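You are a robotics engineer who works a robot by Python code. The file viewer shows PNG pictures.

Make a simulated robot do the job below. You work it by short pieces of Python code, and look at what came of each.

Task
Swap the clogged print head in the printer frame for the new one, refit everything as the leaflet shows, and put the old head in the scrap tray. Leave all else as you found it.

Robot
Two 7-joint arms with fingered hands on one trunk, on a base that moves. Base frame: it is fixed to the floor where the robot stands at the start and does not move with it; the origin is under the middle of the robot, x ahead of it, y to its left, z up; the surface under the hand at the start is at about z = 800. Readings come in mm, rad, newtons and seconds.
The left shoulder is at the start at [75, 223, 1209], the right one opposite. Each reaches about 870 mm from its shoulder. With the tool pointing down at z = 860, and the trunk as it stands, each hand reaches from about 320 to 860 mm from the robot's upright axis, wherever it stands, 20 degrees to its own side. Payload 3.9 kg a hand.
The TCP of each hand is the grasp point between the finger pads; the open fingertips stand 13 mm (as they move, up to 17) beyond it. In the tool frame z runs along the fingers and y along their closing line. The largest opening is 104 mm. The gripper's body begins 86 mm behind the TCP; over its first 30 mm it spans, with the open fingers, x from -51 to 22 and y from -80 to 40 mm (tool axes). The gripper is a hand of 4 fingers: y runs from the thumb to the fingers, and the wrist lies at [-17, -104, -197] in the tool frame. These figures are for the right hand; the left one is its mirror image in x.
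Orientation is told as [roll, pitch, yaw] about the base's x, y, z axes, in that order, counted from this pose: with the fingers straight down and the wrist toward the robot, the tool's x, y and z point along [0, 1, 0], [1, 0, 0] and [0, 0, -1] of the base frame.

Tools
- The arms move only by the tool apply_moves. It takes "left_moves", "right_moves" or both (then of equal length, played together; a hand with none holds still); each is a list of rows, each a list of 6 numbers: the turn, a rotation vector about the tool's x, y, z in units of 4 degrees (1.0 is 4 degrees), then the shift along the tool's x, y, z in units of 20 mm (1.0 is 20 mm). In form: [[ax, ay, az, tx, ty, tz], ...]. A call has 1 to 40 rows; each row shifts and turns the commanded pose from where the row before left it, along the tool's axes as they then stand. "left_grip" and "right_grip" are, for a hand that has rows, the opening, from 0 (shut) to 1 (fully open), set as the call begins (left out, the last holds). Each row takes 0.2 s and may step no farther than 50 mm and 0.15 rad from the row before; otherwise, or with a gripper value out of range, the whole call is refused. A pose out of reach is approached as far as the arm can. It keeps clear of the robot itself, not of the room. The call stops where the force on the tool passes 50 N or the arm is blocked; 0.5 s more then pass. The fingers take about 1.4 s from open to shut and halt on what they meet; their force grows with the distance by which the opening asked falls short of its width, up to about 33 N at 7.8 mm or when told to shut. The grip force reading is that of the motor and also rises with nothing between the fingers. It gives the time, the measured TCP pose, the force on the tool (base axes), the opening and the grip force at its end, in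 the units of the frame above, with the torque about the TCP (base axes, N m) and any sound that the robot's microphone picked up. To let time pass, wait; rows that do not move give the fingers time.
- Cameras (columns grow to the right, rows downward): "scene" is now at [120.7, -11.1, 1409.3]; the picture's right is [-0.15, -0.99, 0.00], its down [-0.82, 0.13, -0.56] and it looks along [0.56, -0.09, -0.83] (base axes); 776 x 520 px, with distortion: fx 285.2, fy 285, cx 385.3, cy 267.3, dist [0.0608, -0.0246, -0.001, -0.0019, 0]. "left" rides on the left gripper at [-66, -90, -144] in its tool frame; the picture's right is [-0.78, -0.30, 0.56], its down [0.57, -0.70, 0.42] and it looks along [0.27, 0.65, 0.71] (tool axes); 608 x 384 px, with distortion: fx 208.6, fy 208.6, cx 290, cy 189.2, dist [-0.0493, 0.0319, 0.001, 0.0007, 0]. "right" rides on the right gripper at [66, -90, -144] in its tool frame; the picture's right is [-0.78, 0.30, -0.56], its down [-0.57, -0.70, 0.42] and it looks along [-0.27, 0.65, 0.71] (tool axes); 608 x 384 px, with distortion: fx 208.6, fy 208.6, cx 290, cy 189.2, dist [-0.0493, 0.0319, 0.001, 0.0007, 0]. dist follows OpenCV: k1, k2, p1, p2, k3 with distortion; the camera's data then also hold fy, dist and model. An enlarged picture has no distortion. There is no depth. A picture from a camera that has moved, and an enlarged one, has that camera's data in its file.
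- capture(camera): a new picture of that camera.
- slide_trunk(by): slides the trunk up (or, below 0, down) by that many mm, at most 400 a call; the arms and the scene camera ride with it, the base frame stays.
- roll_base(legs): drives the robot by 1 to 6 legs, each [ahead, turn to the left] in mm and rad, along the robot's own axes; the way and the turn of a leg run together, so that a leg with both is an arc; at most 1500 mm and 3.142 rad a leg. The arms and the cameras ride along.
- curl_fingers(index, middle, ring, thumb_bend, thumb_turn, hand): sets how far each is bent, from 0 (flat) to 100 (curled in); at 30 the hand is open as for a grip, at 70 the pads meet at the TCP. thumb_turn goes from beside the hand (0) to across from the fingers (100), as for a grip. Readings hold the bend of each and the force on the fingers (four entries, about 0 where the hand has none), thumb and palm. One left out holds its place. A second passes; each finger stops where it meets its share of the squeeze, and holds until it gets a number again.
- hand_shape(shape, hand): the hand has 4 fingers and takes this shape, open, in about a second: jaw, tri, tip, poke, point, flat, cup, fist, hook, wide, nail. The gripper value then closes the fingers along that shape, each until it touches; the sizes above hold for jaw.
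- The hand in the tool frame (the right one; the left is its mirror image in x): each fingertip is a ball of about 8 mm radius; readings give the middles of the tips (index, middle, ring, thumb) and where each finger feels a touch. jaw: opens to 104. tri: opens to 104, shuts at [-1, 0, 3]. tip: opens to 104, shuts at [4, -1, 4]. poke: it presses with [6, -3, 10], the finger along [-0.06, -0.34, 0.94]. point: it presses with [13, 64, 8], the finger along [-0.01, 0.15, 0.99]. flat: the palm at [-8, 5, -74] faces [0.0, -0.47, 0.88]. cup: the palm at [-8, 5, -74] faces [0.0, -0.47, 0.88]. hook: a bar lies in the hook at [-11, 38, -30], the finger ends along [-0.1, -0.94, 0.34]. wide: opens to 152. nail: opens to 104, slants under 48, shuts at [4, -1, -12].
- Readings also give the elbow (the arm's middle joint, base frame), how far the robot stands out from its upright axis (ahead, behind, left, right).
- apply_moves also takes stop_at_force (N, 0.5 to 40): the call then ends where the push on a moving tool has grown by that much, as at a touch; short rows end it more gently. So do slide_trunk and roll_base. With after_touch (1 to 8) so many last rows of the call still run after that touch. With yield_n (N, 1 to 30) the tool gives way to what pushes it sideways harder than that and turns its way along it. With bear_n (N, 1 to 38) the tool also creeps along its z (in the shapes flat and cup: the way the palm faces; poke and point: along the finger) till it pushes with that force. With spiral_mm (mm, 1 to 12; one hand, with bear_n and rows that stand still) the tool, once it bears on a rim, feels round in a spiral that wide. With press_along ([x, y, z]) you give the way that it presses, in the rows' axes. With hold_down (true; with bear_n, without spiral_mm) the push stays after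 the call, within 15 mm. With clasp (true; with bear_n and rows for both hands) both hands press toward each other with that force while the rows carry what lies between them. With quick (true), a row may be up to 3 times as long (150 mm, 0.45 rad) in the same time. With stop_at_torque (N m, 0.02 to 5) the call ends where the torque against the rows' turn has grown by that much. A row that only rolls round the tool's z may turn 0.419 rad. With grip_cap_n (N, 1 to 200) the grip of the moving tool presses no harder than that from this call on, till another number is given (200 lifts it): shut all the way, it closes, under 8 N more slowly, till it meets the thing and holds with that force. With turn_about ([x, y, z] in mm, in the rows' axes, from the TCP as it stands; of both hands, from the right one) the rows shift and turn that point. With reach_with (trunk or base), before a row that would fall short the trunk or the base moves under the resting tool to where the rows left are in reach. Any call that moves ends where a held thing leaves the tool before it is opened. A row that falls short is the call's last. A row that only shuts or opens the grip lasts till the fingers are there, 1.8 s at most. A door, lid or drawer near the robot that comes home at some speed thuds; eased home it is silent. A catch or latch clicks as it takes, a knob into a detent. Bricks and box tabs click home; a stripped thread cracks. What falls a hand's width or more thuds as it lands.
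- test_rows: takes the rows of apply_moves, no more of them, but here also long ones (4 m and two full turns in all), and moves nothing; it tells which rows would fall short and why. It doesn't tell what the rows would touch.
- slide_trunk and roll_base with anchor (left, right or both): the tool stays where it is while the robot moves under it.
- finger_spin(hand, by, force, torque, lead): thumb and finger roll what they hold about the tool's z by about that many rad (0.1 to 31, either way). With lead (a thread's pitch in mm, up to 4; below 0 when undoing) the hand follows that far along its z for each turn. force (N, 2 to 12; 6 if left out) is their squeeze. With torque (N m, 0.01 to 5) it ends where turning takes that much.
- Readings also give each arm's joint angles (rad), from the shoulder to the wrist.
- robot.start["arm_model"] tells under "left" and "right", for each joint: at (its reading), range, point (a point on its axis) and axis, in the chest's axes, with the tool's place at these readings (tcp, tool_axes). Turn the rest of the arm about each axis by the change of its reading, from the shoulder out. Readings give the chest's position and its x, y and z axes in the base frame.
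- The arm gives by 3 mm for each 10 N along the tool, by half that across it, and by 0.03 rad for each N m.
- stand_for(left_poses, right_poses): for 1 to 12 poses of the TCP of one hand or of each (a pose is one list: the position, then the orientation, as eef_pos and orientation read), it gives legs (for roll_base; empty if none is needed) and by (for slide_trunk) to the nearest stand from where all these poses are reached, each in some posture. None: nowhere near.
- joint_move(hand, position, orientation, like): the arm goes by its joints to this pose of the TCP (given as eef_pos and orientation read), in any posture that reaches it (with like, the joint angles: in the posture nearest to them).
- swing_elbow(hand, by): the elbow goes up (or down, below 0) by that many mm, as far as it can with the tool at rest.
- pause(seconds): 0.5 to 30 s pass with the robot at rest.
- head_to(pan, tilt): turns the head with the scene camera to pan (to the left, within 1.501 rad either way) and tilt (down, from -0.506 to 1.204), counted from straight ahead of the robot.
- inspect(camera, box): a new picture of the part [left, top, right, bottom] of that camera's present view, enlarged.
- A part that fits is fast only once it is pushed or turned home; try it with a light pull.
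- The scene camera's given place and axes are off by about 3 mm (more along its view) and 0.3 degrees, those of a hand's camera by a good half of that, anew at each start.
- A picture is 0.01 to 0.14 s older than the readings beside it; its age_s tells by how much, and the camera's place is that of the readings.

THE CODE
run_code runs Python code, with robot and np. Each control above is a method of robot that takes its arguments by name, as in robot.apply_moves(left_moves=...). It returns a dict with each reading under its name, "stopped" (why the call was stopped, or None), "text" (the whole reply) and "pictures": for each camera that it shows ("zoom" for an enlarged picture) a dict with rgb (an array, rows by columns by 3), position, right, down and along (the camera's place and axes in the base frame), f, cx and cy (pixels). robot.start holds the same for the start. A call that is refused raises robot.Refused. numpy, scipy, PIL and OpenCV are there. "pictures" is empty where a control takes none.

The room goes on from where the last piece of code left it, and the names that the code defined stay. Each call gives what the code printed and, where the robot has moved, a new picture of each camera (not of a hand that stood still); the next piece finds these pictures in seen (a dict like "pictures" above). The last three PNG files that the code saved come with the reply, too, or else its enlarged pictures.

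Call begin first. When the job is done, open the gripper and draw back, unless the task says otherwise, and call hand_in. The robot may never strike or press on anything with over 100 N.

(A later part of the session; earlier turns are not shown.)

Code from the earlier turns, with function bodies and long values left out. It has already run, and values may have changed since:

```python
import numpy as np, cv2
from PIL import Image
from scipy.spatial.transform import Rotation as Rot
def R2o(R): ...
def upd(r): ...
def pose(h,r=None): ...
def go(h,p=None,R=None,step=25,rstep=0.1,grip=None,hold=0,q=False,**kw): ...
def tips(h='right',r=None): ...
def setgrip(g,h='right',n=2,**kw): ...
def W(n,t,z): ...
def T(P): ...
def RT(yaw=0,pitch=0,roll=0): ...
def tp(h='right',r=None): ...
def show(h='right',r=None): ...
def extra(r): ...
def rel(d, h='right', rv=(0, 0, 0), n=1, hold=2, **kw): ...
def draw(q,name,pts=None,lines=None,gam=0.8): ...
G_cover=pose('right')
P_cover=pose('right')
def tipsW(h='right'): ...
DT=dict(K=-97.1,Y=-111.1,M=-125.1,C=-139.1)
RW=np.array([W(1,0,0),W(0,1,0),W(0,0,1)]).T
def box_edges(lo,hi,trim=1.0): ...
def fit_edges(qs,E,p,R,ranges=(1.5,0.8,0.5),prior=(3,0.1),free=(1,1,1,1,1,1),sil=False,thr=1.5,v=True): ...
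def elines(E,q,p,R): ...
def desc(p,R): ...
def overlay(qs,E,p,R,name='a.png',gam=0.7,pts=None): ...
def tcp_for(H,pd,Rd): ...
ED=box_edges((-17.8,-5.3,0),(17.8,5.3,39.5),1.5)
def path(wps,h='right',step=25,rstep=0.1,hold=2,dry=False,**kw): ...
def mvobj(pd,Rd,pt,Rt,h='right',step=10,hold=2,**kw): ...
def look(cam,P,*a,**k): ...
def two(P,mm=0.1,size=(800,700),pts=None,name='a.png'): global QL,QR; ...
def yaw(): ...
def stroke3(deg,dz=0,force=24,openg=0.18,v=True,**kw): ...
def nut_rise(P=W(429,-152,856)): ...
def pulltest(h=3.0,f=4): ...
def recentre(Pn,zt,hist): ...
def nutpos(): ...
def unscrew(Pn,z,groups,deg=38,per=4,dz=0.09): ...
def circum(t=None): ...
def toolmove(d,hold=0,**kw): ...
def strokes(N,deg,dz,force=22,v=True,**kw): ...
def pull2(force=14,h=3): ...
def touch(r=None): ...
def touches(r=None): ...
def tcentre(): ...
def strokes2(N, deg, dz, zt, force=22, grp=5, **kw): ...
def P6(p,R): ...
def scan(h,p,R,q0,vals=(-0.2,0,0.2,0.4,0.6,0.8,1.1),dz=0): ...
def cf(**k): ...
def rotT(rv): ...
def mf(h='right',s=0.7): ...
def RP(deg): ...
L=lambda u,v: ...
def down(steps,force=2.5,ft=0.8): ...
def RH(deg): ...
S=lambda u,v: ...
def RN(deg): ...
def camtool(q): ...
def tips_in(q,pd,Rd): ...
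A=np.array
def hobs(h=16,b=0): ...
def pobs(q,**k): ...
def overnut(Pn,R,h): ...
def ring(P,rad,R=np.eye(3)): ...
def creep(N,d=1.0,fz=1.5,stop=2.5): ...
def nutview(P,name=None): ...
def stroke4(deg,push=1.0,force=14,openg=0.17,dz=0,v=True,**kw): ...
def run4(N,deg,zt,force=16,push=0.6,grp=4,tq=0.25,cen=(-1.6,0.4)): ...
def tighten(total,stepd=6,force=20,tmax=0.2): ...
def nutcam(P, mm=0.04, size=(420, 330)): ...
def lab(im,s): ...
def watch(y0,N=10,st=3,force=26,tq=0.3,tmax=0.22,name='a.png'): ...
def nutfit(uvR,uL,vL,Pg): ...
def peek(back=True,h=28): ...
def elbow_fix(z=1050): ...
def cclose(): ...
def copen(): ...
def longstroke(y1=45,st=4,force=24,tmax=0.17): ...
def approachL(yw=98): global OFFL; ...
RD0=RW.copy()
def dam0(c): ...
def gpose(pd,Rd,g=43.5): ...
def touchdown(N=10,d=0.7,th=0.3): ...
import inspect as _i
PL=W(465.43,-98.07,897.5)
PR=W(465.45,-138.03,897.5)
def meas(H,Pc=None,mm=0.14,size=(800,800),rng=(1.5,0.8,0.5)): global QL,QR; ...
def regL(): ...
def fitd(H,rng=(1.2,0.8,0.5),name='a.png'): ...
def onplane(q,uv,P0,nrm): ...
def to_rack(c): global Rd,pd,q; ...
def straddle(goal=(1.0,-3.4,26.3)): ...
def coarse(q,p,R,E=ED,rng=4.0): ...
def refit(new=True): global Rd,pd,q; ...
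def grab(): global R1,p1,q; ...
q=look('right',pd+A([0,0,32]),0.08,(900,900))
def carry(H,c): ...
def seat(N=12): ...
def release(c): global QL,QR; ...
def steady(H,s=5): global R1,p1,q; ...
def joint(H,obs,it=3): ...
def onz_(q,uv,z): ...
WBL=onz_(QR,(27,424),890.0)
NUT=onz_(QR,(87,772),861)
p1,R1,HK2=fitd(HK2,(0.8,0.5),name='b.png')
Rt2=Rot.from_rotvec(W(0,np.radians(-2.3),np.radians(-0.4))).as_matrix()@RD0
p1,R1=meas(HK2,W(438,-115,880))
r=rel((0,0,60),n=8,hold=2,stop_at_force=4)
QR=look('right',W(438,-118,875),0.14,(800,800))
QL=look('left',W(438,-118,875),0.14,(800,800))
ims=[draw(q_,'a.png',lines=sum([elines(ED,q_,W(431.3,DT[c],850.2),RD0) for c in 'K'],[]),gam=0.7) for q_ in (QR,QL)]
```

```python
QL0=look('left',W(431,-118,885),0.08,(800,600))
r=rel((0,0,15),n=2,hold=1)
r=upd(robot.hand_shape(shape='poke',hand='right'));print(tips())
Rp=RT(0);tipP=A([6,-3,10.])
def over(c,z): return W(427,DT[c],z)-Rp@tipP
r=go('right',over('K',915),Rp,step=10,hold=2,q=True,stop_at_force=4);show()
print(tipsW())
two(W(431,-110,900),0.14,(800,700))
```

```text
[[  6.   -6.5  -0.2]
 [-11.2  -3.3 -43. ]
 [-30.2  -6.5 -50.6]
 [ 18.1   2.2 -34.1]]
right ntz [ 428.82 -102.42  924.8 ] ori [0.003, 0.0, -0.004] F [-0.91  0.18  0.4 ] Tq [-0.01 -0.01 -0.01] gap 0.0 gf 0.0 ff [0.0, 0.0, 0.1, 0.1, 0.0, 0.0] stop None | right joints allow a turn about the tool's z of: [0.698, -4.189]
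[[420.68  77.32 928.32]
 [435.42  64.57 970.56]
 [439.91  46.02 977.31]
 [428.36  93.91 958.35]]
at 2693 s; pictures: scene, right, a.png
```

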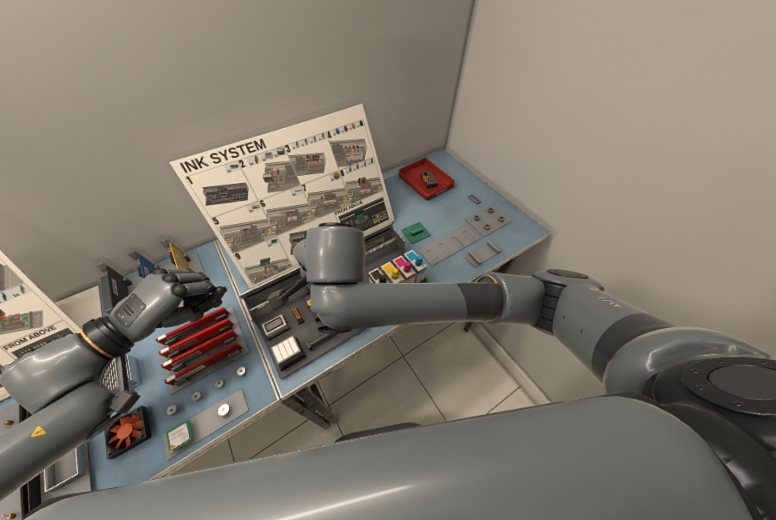

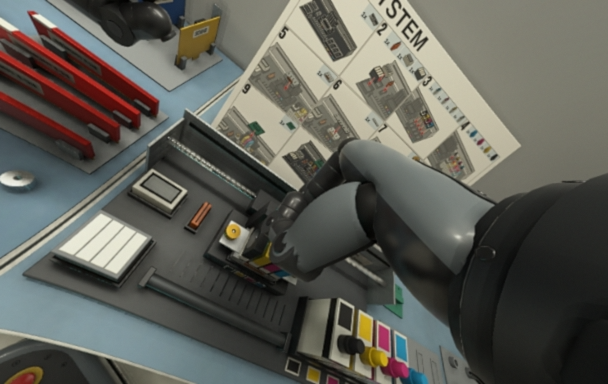

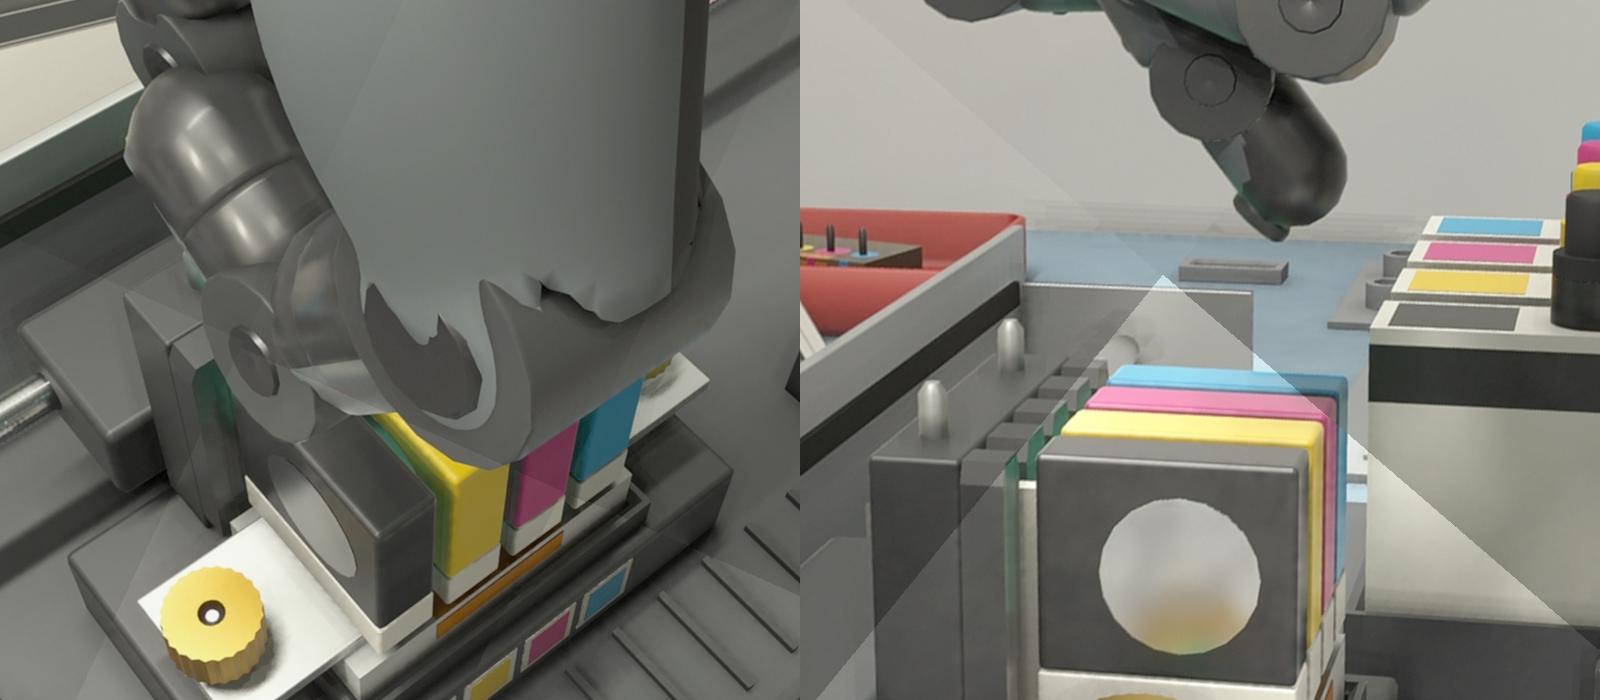

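```python
r=rel((9,0,-20),n=4,hold=2,stop_at_force=3);show()
for k,c in enumerate('KYMC'):
    r=rel((0,0,-14),n=14,hold=0,stop_at_force=6)
    print(c,tp()[0],T(A(r['right_force'])),r['stopped'],extra(r),touches())
    if c=='K':
        two(W(431,-110,900),0.14,(800,700),name='b.png')
    r=rel((0,0,8),n=2,hold=1)
    if k<3: r=rel((0,-14,0),n=2,hold=2,stop_at_force=3);print(r['stopped'])
r=rel((0,0,50),n=4,hold=2)
QL1=look('left',W(431,-118,885),0.08,(800,600))
Image.fromarray(np.hstack([QL0['rgb'],QL1['rgb']])).save('a.png')
```

```text
right ntz [ 438.7  -102.25  905.5 ] ori [0.004, 0.002, -0.004] F [-0.63  0.06 -0.1 ] Tq [-0.03 -0.02 -0.02] gap 0.0 gf 0.0 ff [0.0, 0.0, 0.0, 0.0, 0.1, 0.0] stop None | right joints allow a turn about the tool's z of: [0.698, -4.189]
K [ 438.37 -102.76  895.7 ] [-1.51 -0.22  4.1 ] stopped in row 14 (right hand): the force on the tool changed by as much as was asked; the commanded pose now lies on the row's line, as far along as the tool got right joints allow a turn about the tool's z of: [0.698, -4.189] / stopped in row 14 (right hand): the force on the tool changed by as much as was asked; the commanded pose now lies on the row's line, as far along as the tool got [[9.5, -9.5, 6.0], None, None, None]
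None
Y [ 437.68 -115.65  897.2 ] [-1.13 -0.6   4.7 ] stopped in row 13 (right hand): the force on the tool changed by as much as was asked; the commanded pose now lies on the row's line, as far along as the tool got right joints allow a turn about the tool's z of: [0.698, -4.189] / stopped in row 13 (right hand): the force on the tool changed by as much as was asked; the commanded pose now lies on the row's line, as far along as the tool got [[9.8, -7.8, 8.2], None, None, None]
None
M [ 438.64 -131.    901.7 ] [-0.66 -0.26  0.9 ] stopped in row 6 (right hand): the force on the tool changed by as much as was asked; the commanded pose now lies on the row's line, as far along as the tool got right joints allow a turn about the tool's z of: [0.698, -4.189] / stopped in row 6 (right hand): the force on the tool changed by as much as was asked; the commanded pose now lies on the row's line, as far along as the tool got [[11.0, 2.0, 12.2], None, None, None]
None
C [ 438.47 -144.67  901.3 ] [-0.25  0.43  1.3 ] stopped in row 13 (right hand): the force on the tool changed by as much as was asked; the commanded pose now lies on the row's line, as far along as the tool got right joints allow a turn about the tool's z of: [1.571, -4.189] / stopped in row 13 (right hand): the force on the tool changed by as much as was asked; the commanded pose now lies on the row's line, as far along as the tool got [[11.0, 2.6, 11.2], None, None, None]
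at 2714 s; pictures: scene, right, b.png, a.png
```

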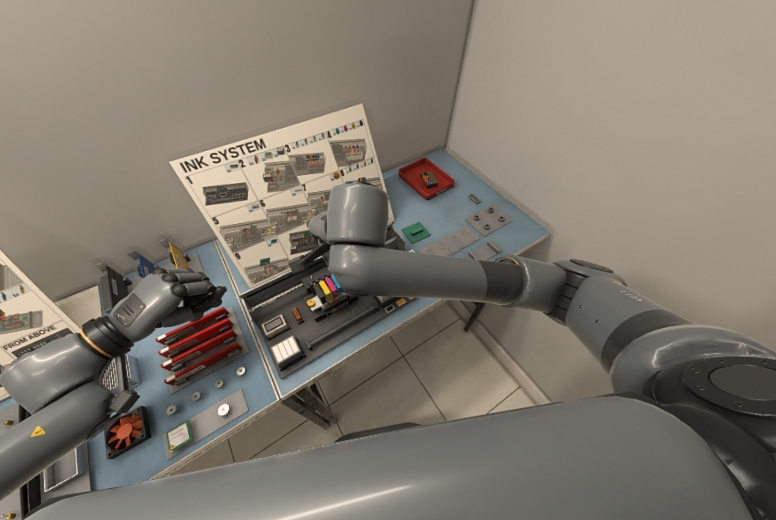

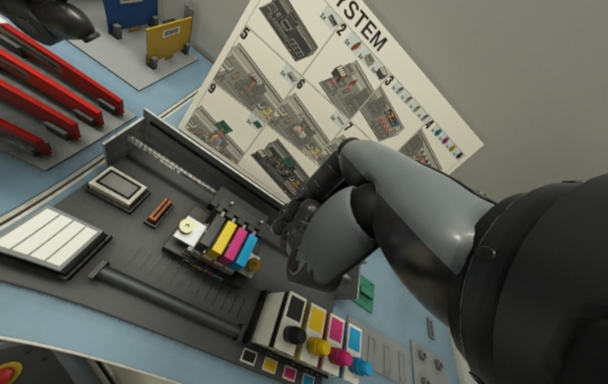

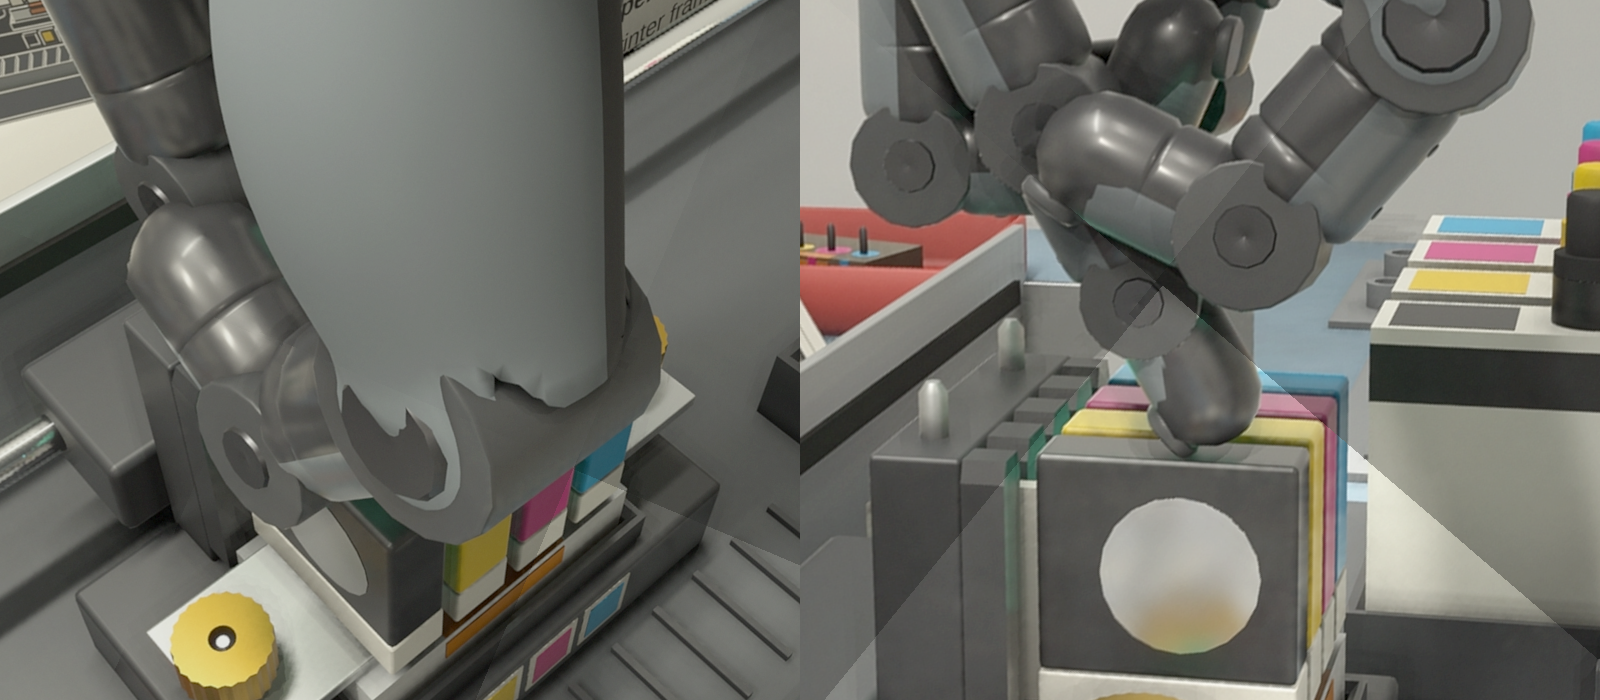

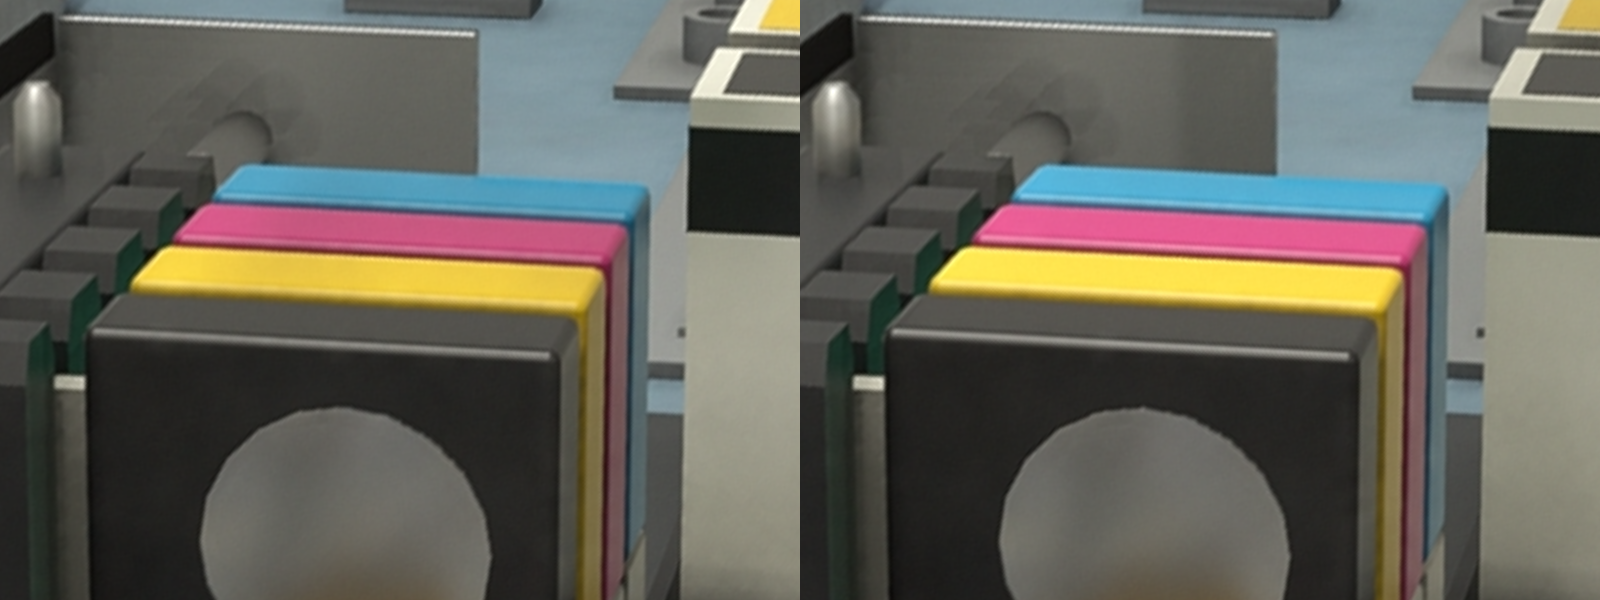

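```python
print(T(P_cover),G_cover if not isinstance(G_cover,np.ndarray) else T(G_cover))
r=upd(robot.hand_shape(shape='tri',hand='right'));r=setgrip(0.26,n=4,grip_cap_n=12);show();print(tips())
pc=P_cover.copy();pc[2]=960
r=path([(pc,RT(0)),(pc-A([0,0,100]),RT(0))],step=22,stop_at_force=5)
q=look('right',W(506.8,-414.9,808),0.12,(900,800));draw(q,'a.png',gam=0.7)
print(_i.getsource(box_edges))
```

```text
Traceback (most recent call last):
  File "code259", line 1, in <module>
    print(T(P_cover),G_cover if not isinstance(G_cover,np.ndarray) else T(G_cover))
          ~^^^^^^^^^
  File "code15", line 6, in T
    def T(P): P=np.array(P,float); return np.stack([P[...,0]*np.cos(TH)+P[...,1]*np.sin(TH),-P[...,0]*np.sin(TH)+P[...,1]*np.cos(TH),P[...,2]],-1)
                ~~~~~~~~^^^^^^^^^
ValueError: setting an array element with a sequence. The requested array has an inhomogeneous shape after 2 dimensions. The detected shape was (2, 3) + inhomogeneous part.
at 2714 s; pictures: none, as the robot has not moved
```

```python
print(T(P_cover[0]),R2o(P_cover[1]),G_cover)
r=upd(robot.hand_shape(shape='tri',hand='right'));r=setgrip(0.26,n=4,grip_cap_n=12);show();print(tips())
pc=P_cover[0].copy();pc[2]=960
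r=path([(pc,RT(0)),(pc-A([0,0,100]),RT(0))],step=22,stop_at_force=5)
q=look('right',W(506.8,-414.9,808),0.12,(900,800));draw(q,'a.png',gam=0.7)
```

```text
[ 506.73 -414.87  817.1 ] [0.   0.   0.41] (array([449.6,  67.1, 908.3]), array([[-0.4 ,  0.92,  0.  ],
       [ 0.92,  0.4 , -0.  ],
       [-0.  ,  0.  , -1.  ]]))
right ntz [ 437.06 -144.16  960.2 ] ori [0.002, 0.007, -0.004] F [ 0.29 -0.34 -0.1 ] Tq [ 0.02 -0.01 -0.02] gap 27.4 gf 0.1 ff [0.0, 0.1, 0.0, 0.1, 0.0, 0.0] stop None | right joints allow a turn about the tool's z of: [1.571, -4.189]
[[  9.3  20.9   3.9]
 [-10.5  21.5   4.1]
 [-29.5  -7.1 -53.1]
 [  0.1 -22.1   4. ]]
right ntz [ 509.79 -416.09  858.  ] ori [-0.003, 0.001, 0.003] F [-1.16 -0.15 -0.6 ] Tq [-0.02 -0.   -0.01] gap 27.4 gf 0.1 ff [0.1, 0.1, 0.0, 0.0, 0.0, 0.0] stop None | right joints allow a turn about the tool's z of: [2.618, -1.745]
at 2734 s; pictures: scene, right, a.png
```

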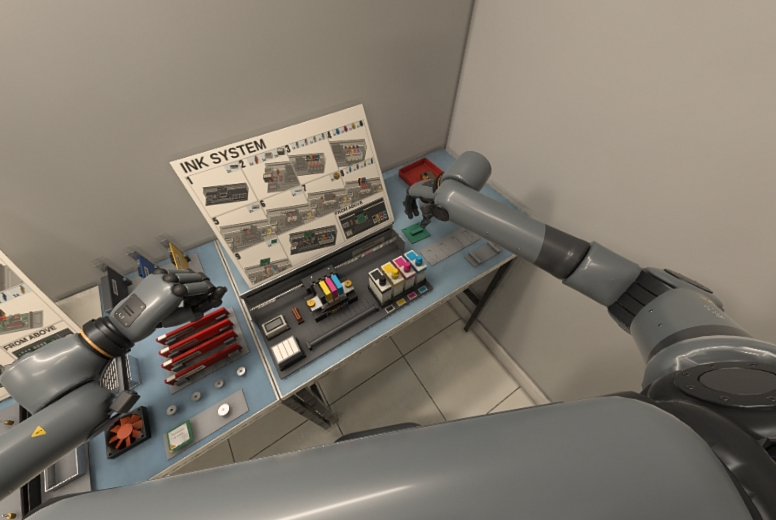

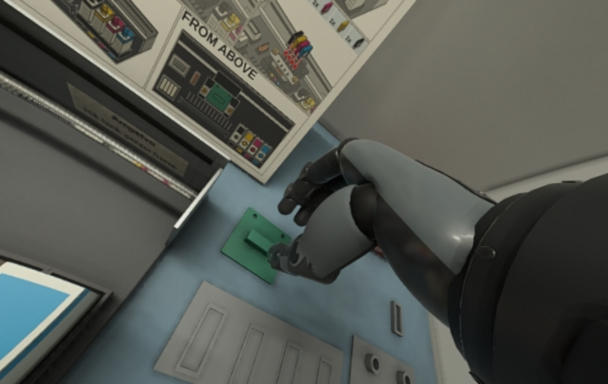

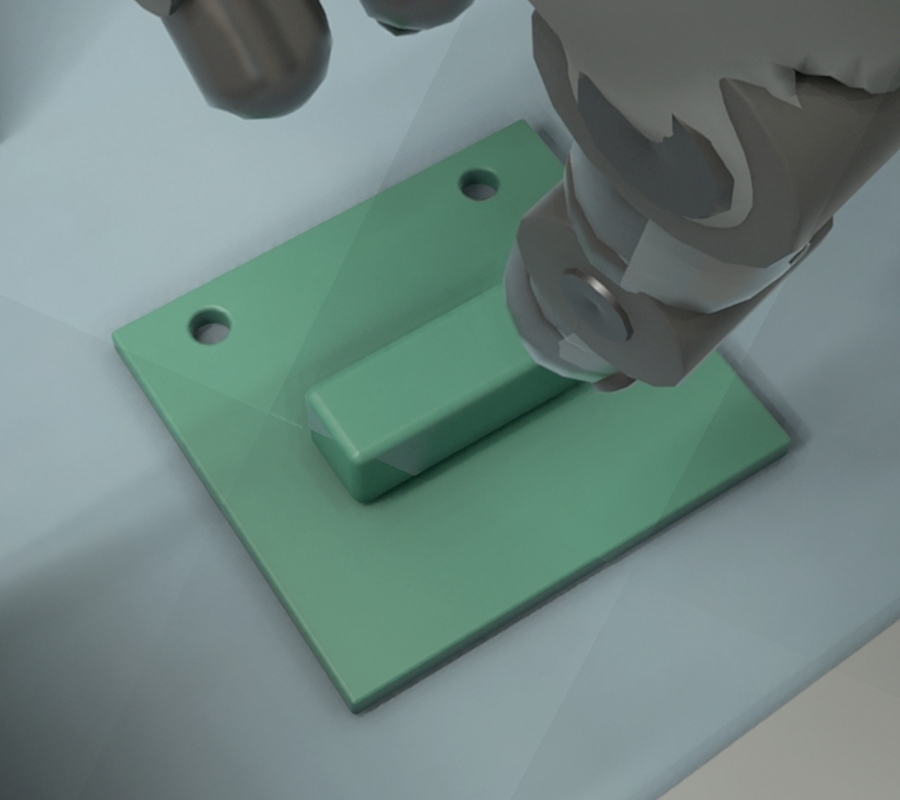

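```python
cs={k:onz_(q,uv,804) for k,uv in dict(BL=(110,335),BR=(526,118),FL=(355,705),FR=(793,438),hL=(210,326),hR=(479,184)).items()}
cs.update({k:onz_(q,uv,816) for k,uv in dict(HFL=(355,460),HBL=(306,391)).items()})
for k,v in cs.items(): print(k,T(v))
ey=(cs['BL']+cs['FL']-cs['BR']-cs['FR']);ey/=np.linalg.norm(ey);ex=(cs['BL']+cs['BR']-cs['FL']-cs['FR']);ex/=np.linalg.norm(ex)
print(np.degrees(np.arctan2(T(ex)[1],T(ex)[0])),np.degrees(np.arctan2(-T(ey)[0],T(ey)[1])))
ya=(np.arctan2(T(ex)[1],T(ex)[0])+np.arctan2(-T(ey)[0],T(ey)[1]))/2
Rc=Rot.from_rotvec([0,0,ya]).as_matrix()@RD0
oc=(cs['hL']+cs['hR'])/2;oc[2]=800
for k,v in cs.items(): print(k,np.round(Rc.T@(v-oc),2))
```

```text
BL [ 541.17 -387.42  804.  ]
BR [ 537.56 -449.94  804.  ]
FL [ 483.2  -384.48  804.  ]
FR [ 479.87 -446.65  804.  ]
hL [ 534.92 -398.22  804.  ]
hR [ 532.57 -438.41  804.  ]
HFL [ 503.22 -398.99  816.  ]
HBL [ 513.93 -399.53  816.  ]
-3.0814870385242945 -3.187419836818627
BL [ 5.72 31.26  4.  ]
BR [  5.54 -31.37   4.  ]
FL [-52.32  31.02   4.  ]
FR [-52.25 -31.24   4.  ]
hL [ 0.07 20.13  4.  ]
hR [ -0.07 -20.13   4.  ]
HFL [-31.53  17.63  16.  ]
HBL [-20.81  17.67  16.  ]
at 2734 s; pictures: none, as the robot has not moved
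```

```python
EC=box_edges((-51.9,-31,0),(5.6,31,4),1.5)+box_edges((-32.2,-18,4),(-20.2,18,16),1.5)
oc,Rc=fit_edges([q],EC,oc,Rc,ranges=(1.0,0.6),free=(1,1,1,0,0,1),prior=(1.5,0.05));print(desc(oc,Rc))
pt_,Rt_=camtool(q);x=Rc.T@(pt_-oc);print('tool in cover',x)
Rgc=Rc@RW.T@RT(0);goal=A([-25.9,0.4,18.3]);p,R=pose('right')
r=go('right',p+Rc@(goal+A([0,0,12])-x),Rgc,step=6,hold=2,q=True,stop_at_force=3);show()
q=look('right',oc+Rc@A([-23,0,8]),0.12,(900,800))
oc,Rc=fit_edges([q],EC,coarse(q,oc,Rc,EC),Rc,ranges=(1.0,0.6),free=(1,1,1,0,0,1),prior=(1.5,0.05));print(desc(oc,Rc))
pt_,Rt_=camtool(q);x=Rc.T@(pt_-oc);print('tool in cover',x)
overlay([q],EC,oc,Rc)
```

```text
edge fit n 378 median mm 0.108
ntz [ 532.4  -417.69  802.68] rot(deg) [ 0.    0.   -3.03]
tool in cover [-23.4    0.33  57.5 ]
right ntz [ 506.65 -413.53  831.2 ] ori [0.004, -0.001, -0.052] F [-0.1   0.26 -0.4 ] Tq [0.   0.   0.02] gap 27.4 gf 0.0 ff [0.1, 0.0, 0.0, 0.0, 0.0, 0.0] stop None | right joints allow a turn about the tool's z of: [2.618, -1.745]
edge fit n 381 median mm 0.144
ntz [ 531.54 -417.63  802.33] rot(deg) [ 0.    0.   -3.23]
tool in cover [-25.87   0.73  29.97]
at 2735 s; pictures: scene, right, a.png
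```

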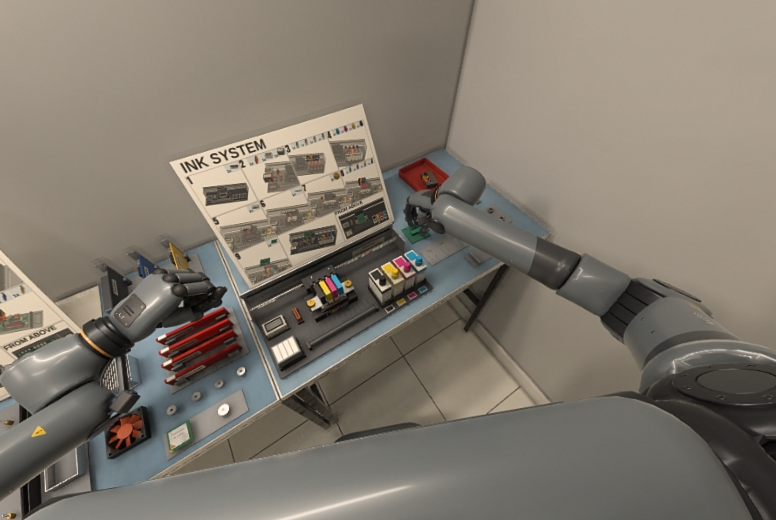

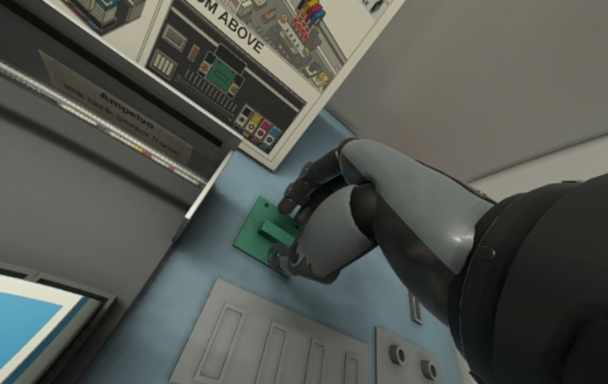

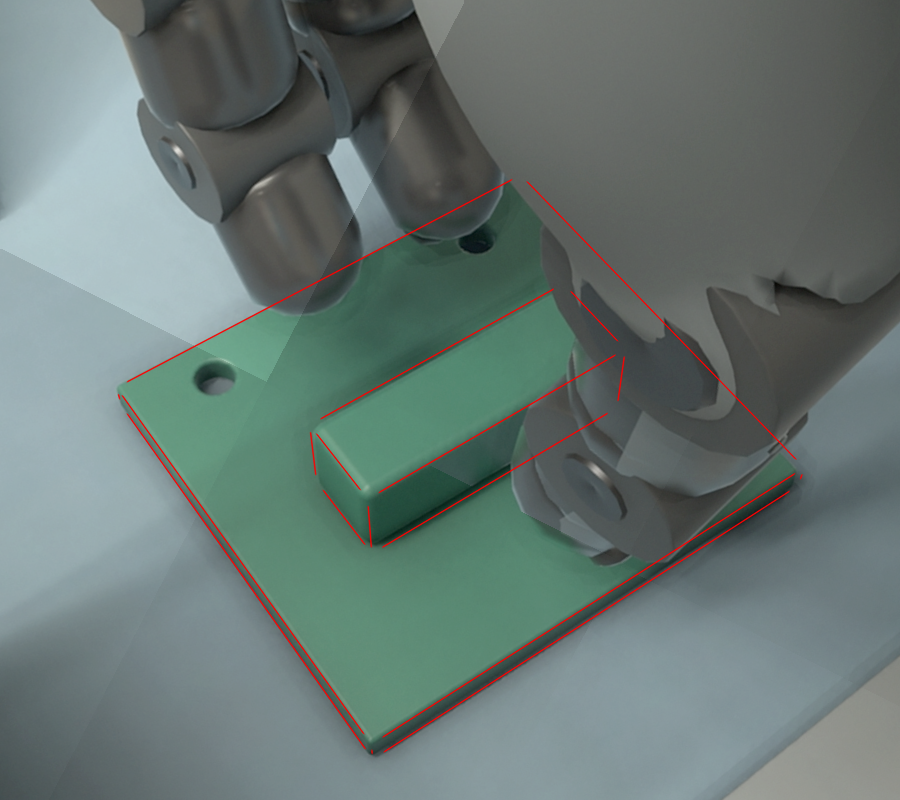

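```python
r=rel((0,-0.2,-9),n=4,hold=2,stop_at_force=2);show()
r=touchdown(6,0.8,0.3)
r=rel((0,0,1.0),hold=2);show()
r=setgrip(0.0,n=6,grip_cap_n=12);show();print(touches())
r=rel((0,0,8),n=4,hold=3);show();print(touches())
q=look('right',oc+Rc@A([-23,0,14]),0.12,(900,800))
pt_,Rt_=camtool(q);o_=pt_-Rc@A([-25.9,0.4,17.5])
o1,Rc1=fit_edges([q],EC,coarse(q,o_,Rc,EC),Rc,ranges=(2.5,1.2,0.6),prior=(1.5,0.08));print(desc(o1,Rc1),'tool in cover',Rc1.T@(pt_-o1))
overlay([q],EC,o1,Rc1)
```

```text
right ntz [ 504.91 -415.28  822.2 ] ori [0.002, -0.003, -0.052] F [-0.8   0.67 -0.7 ] Tq [0.02 0.   0.01] gap 27.4 gf 0.2 ff [0.0, 0.0, 0.0, 0.0, 0.1, 0.0] stop None | right joints allow a turn about the tool's z of: [2.443, -1.745]
down 5 [ 506.42 -415.83  817.7 ] [0.0, 0.0, 0.0, 0.1, 0.0, 0.0] [None, None, None, None]
right ntz [ 506.14 -415.71  818.8 ] ori [0.004, -0.003, -0.052] F [ 0.15 -1.16  0.6 ] Tq [0.   0.   0.02] gap 27.4 gf 0.2 ff [0.0, 0.1, 0.0, 0.0, 0.0, 0.0] stop None | right joints allow a turn about the tool's z of: [2.443, -1.745]
right ntz [ 506.28 -415.66  818.8 ] ori [0.004, -0.003, -0.052] F [0.82 0.63 0.6 ] Tq [0.03 0.02 0.07] gap 8.9 gf 12.5 ff [6.1, 4.9, 0.0, 0.1, 11.2, 0.0] stop None | right joints allow a turn about the tool's z of: [2.443, -1.745]
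[[8.0, 4.6, 3.3], [-10.5, 4.0, 3.1], None, [0.1, -7.2, 1.9]]
right ntz [ 505.91 -414.73  828.  ] ori [0.004, -0.001, -0.052] F [ 1.09 -0.26  0.1 ] Tq [-0.01 -0.01 -0.03] gap 8.9 gf 12.0 ff [6.2, 5.0, 0.1, 0.0, 11.2, 0.0] stop None | right joints allow a turn about the tool's z of: [2.618, -1.745]
[[8.0, 4.8, 3.8], [-11.6, 4.4, 2.8], None, [0.5, -6.6, 1.7]]
edge fit n 336 median mm 0.062
ntz [ 530.61 -419.11  809.41] rot(deg) [-0.44  0.15 -4.57] tool in cover [-24.64   0.87  19.22]
at 2745 s; pictures: scene, right, a.png
```

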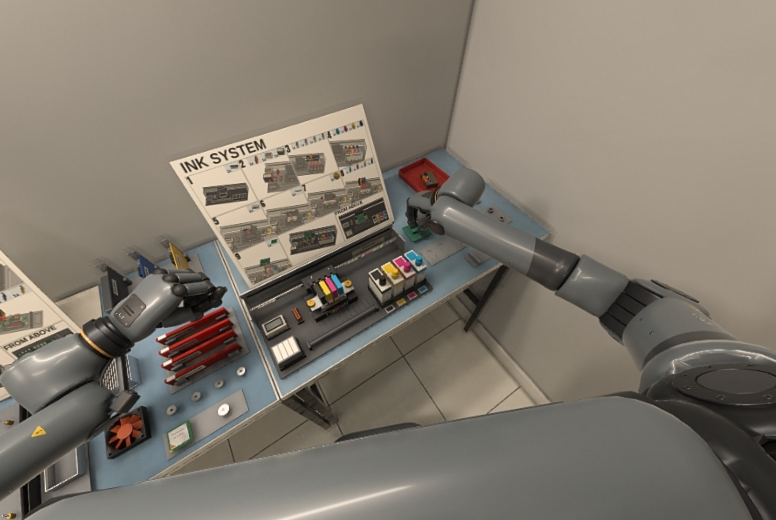

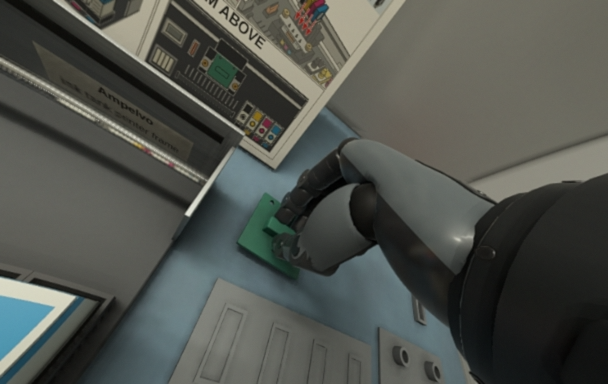

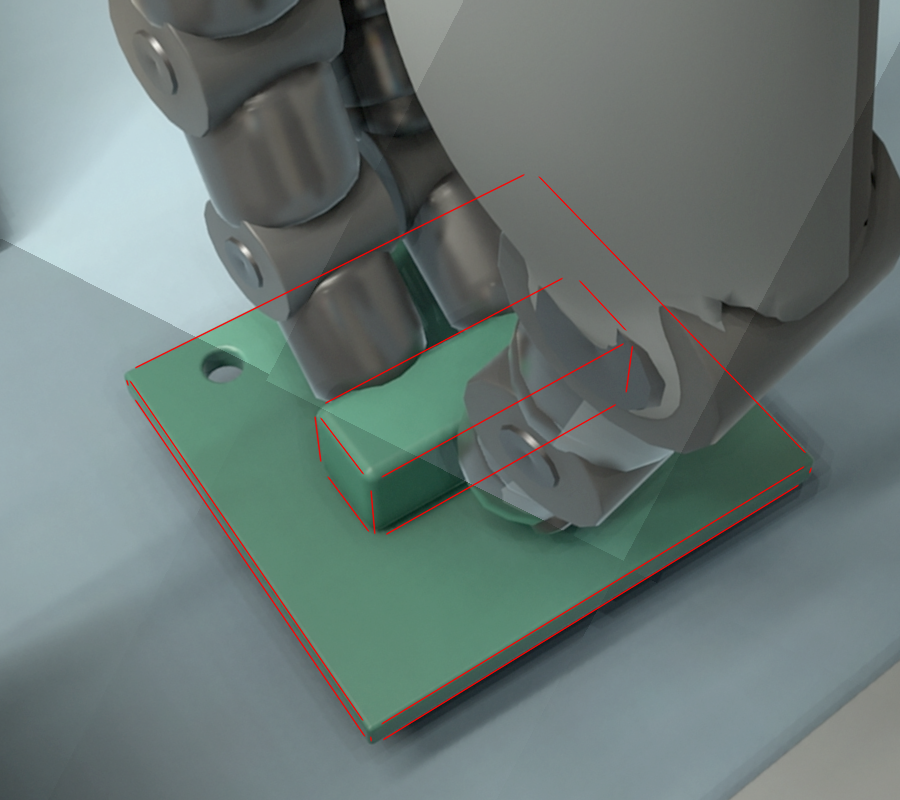

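```python
r=rel((0,0,-6),n=3,hold=2,stop_at_force=2);show()
r=creep(5,0.8,1.0,2.0)
r=setgrip(0.2,n=4);show()
r=touchdown(8,0.7,0.3)
r=rel((0,0,0.6),hold=2);show()
r=setgrip(0.0,n=6,grip_cap_n=12);show();print(touches())
r=rel((0,0,8),n=4,hold=3);show();print(touches())
q=look('right',oc+Rc@A([-23,0,14]),0.12,(900,800))
pt_,Rt_=camtool(q);o_=pt_-Rc1@A([-25.3,0.6,17.0])
o1,Rc1=fit_edges([q],EC,coarse(q,o_,Rc1,EC),Rc1,ranges=(2.5,1.2,0.6),prior=(1.5,0.08));print(desc(o1,Rc1),'tool in cover',Rc1.T@(pt_-o1))
overlay([q],EC,o1,Rc1)
```

```text
right ntz [ 506.68 -415.72  822.  ] ori [0.002, -0.003, -0.052] F [ 0.14 -0.17  0.4 ] Tq [ 0.02 -0.01  0.01] gap 8.9 gf 12.6 ff [6.1, 5.1, 0.1, 0.0, 11.1, 0.0] stop None | right joints allow a turn about the tool's z of: [2.443, -1.745]
[ 505.8  -415.99  819.5 ] [ 0.07 -0.12  0.  ] [5.8, 5.4, 0.0, 0.0, 11.1, 0.1] False False [[8.6, 5.7, 3.7], [-10.6, 3.4, 3.3], None, [-1.2, -7.6, 2.5]]
[ 505.98 -415.09  819.3 ] [-0.09  0.06 -0.39] [5.8, 5.3, 0.1, 0.0, 11.2, 0.1] False False [[7.8, 5.1, 4.7], [-10.8, 3.2, 3.2], None, [-0.8, -7.5, 2.3]]
[ 506.85 -414.59  818.2 ] [ 0.09 -0.08  0.14] [5.9, 5.2, 0.0, 0.1, 11.0, 0.1] False False [[8.0, 4.6, 4.4], [-11.3, 4.6, 2.9], None, [-0.9, -7.0, 1.6]]
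[ 506.85 -414.59  818.2 ] [-0.03  0.08  0.42] [5.9, 5.2, 0.0, 0.0, 10.9, 0.0] False False [[8.1, 5.1, 3.5], [-11.1, 4.2, 3.9], None, [-0.8, -6.8, 2.2]]
[ 506.94 -414.63  817.7 ] [-0.21 -0.26  1.32] [5.9, 5.2, 0.0, 0.2, 11.1, 0.0] False False [[7.8, 4.2, 4.0], [-11.1, 4.7, 4.1], None, [-0.9, -7.5, 1.5]]
right ntz [ 506.15 -414.95  817.5 ] ori [0.004, -0.003, -0.052] F [ 0.72 -0.1   0.5 ] Tq [-0.02  0.03  0.03] gap 19.0 gf 0.1 ff [0.0, 0.0, 0.1, 0.0, 0.4, 0.0] stop None | right joints allow a turn about the tool's z of: [2.443, -1.745]
down 0 [ 506.15 -414.95  817.5 ] [0.0, 0.0, 0.1, 0.0, 0.4, 0.0] [None, None, None, [4.3, -22.1, 14.2]]
right ntz [ 506.39 -416.14  817.9 ] ori [0.004, -0.003, -0.052] F [ 0.1  -0.26  0.8 ] Tq [ 0.01 -0.   -0.02] gap 19.7 gf 0.0 ff [0.0, 0.0, 0.0, 0.0, 0.4, 0.0] stop None | right joints allow a turn about the tool's z of: [2.443, -1.745]
right ntz [ 506.43 -416.05  817.9 ] ori [0.004, -0.001, -0.052] F [0.12 0.28 0.5 ] Tq [-0.02  0.01  0.03] gap 6.4 gf 12.0 ff [6.3, 5.2, 0.0, 0.1, 12.0, 0.0] stop None | right joints allow a turn about the tool's z of: [2.443, -1.745]
[[8.3, 5.9, 3.8], [-10.7, 6.2, 3.5], None, [-0.3, -7.3, 4.3]]
right ntz [ 505.03 -415.01  824.7 ] ori [0.004, -0.001, -0.052] F [ 0.21 -0.53  0.2 ] Tq [ 0.03 -0.01 -0.02] gap 6.4 gf 12.3 ff [6.2, 5.4, 0.0, 0.0, 12.0, 0.0] stop None | right joints allow a turn about the tool's z of: [2.443, -1.745]
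[[7.5, 5.8, 4.0], [-11.5, 6.3, 3.5], None, [0.4, -6.2, 2.4]]
edge fit n 324 median mm 0.056
ntz [ 533.58 -418.64  807.73] rot(deg) [-0.44 -0.87 -4.69] tool in cover [-25.88   0.36  18.16]
at 2758 s; pictures: scene, a.png
```

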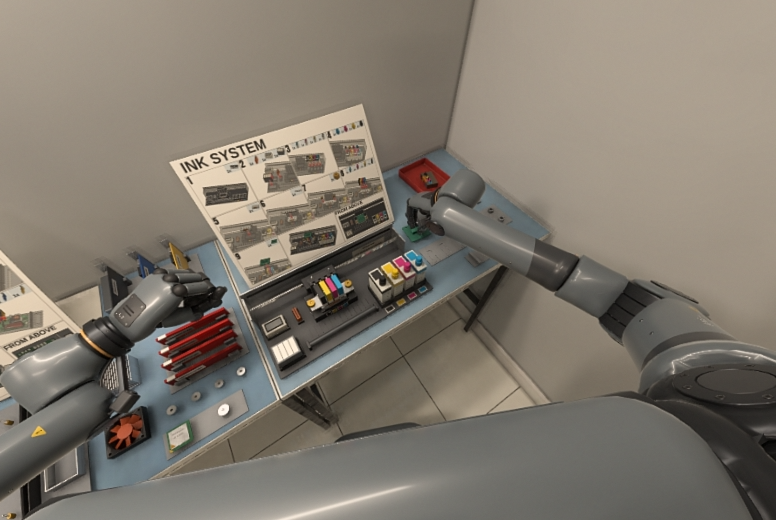

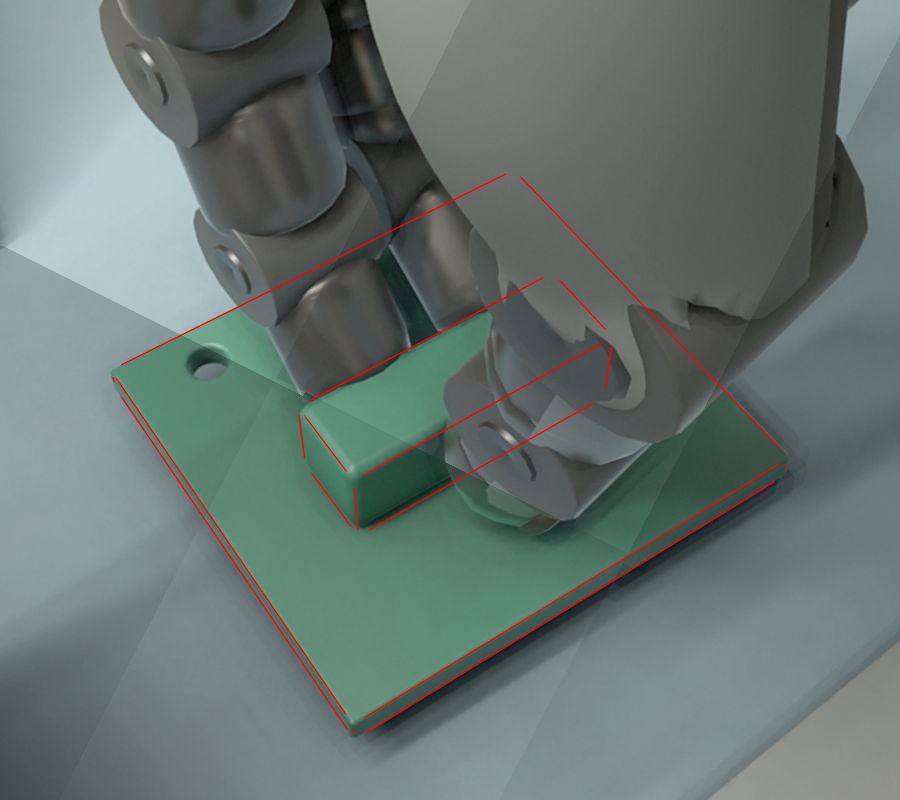

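```python
HV=(Rt_.T@(o1-pt_),Rt_.T@Rc1)
r=upd(robot.pause(seconds=4));show();print(touches())
q=look('right',oc+Rc@A([-23,0,14]),0.12,(900,800))
pt_,Rt_=camtool(q)
o1,Rc1=fit_edges([q],EC,pt_+Rt_@HV[0],Rt_@HV[1],ranges=(1.2,0.6),prior=(1.5,0.08));print(desc(o1,Rc1),'tool in cover',Rc1.T@(pt_-o1))
HV2=(Rt_.T@(o1-pt_),Rt_.T@Rc1)
if np.linalg.norm(HV2[0]-HV[0])<0.8:
    HV=HV2
    OC=(PL+PR)/2;OC[2]=890
    p,R=pose('right');pa=p.copy();pa[2]=955
    pb,Rb=tcp_for(HV,OC+A([0,0,45]),RD0)
    pm=W(470,-415,955)
    r=path([(p+A([0,0,70]),R),(pm,R)],step=12);print(touches())
    r=path([(pb,Rb)],step=13);print(touches())
    pb,Rb=tcp_for(HV,OC+A([0,0,15]),RD0)
    r=go('right',pb,Rb,step=8,hold=3,q=True,stop_at_force=3);show()
    QR=look('right',W(445,-112,897),0.13,(800,800));QL=look('left',W(445,-112,897),0.13,(800,800));QL['position']=QL['position']+W(-1.04,-0.32,0.91)
    pt_,Rt_=camtool(QR);o1,Rc1=pt_+Rt_@HV[0],Rt_@HV[1];print(desc(o1,Rc1))
    overlay([QR,QL],EC,o1,Rc1,pts=[PL,PR,WBL,NUT])
```

```text
right ntz [ 505.07 -414.91  824.7 ] ori [0.004, -0.001, -0.052] F [ 0.26  0.1  -0.6 ] Tq [ 0.01  0.02 -0.02] gap 6.4 gf 11.5 ff [6.2, 5.3, 0.0, 0.0, 12.0, 0.0] stop None | 
[[8.4, 5.7, 4.0], [-11.5, 5.9, 3.6], None, [-0.2, -5.8, 2.7]]
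edge fit n 315 median mm 0.055
ntz [ 533.64 -418.53  807.7 ] rot(deg) [-0.57 -0.97 -4.7 ] tool in cover [-25.92   0.34  18.26]
right ntz [ 470.48 -416.23  955.8 ] ori [0.004, -0.003, -0.052] F [ 0.76 -0.77 -1.2 ] Tq [ 0.01 -0.    0.  ] gap 5.7 gf 12.3 ff [6.7, 4.6, 0.0, 0.0, 11.7, 0.0] stop None | right joints allow a turn about the tool's z of: [2.269, -3.491]
[[7.6, 5.8, 4.1], [-10.9, 6.0, 3.9], None, [0.5, -6.2, 4.3]]
right ntz [ 439.68 -116.3   952.  ] ori [0.009, 0.014, 0.022] F [ 0.09 -0.04 -0.7 ] Tq [0.   0.01 0.01] gap 5.5 gf 11.8 ff [7.3, 4.4, 0.0, 0.0, 12.3, 0.0] stop None | right joints allow a turn about the tool's z of: [0.698, -4.189]
[[8.5, 5.7, 3.9], [-10.9, 5.5, 4.1], None, [-1.0, -7.0, 3.9]]
right ntz [ 440.52 -116.88  924.2 ] ori [0.006, 0.018, 0.032] F [ 0.46 -0.2  -0.1 ] Tq [-0.02 -0.01  0.01] gap 5.5 gf 11.8 ff [7.3, 4.5, 0.0, 0.1, 12.2, 0.0] stop None | right joints allow a turn about the tool's z of: [0.698, -4.189]
ntz [ 467.61 -118.91  905.15] rot(deg) [-0.38 -0.02  0.15]
at 2772 s; pictures: scene, right, a.png
```

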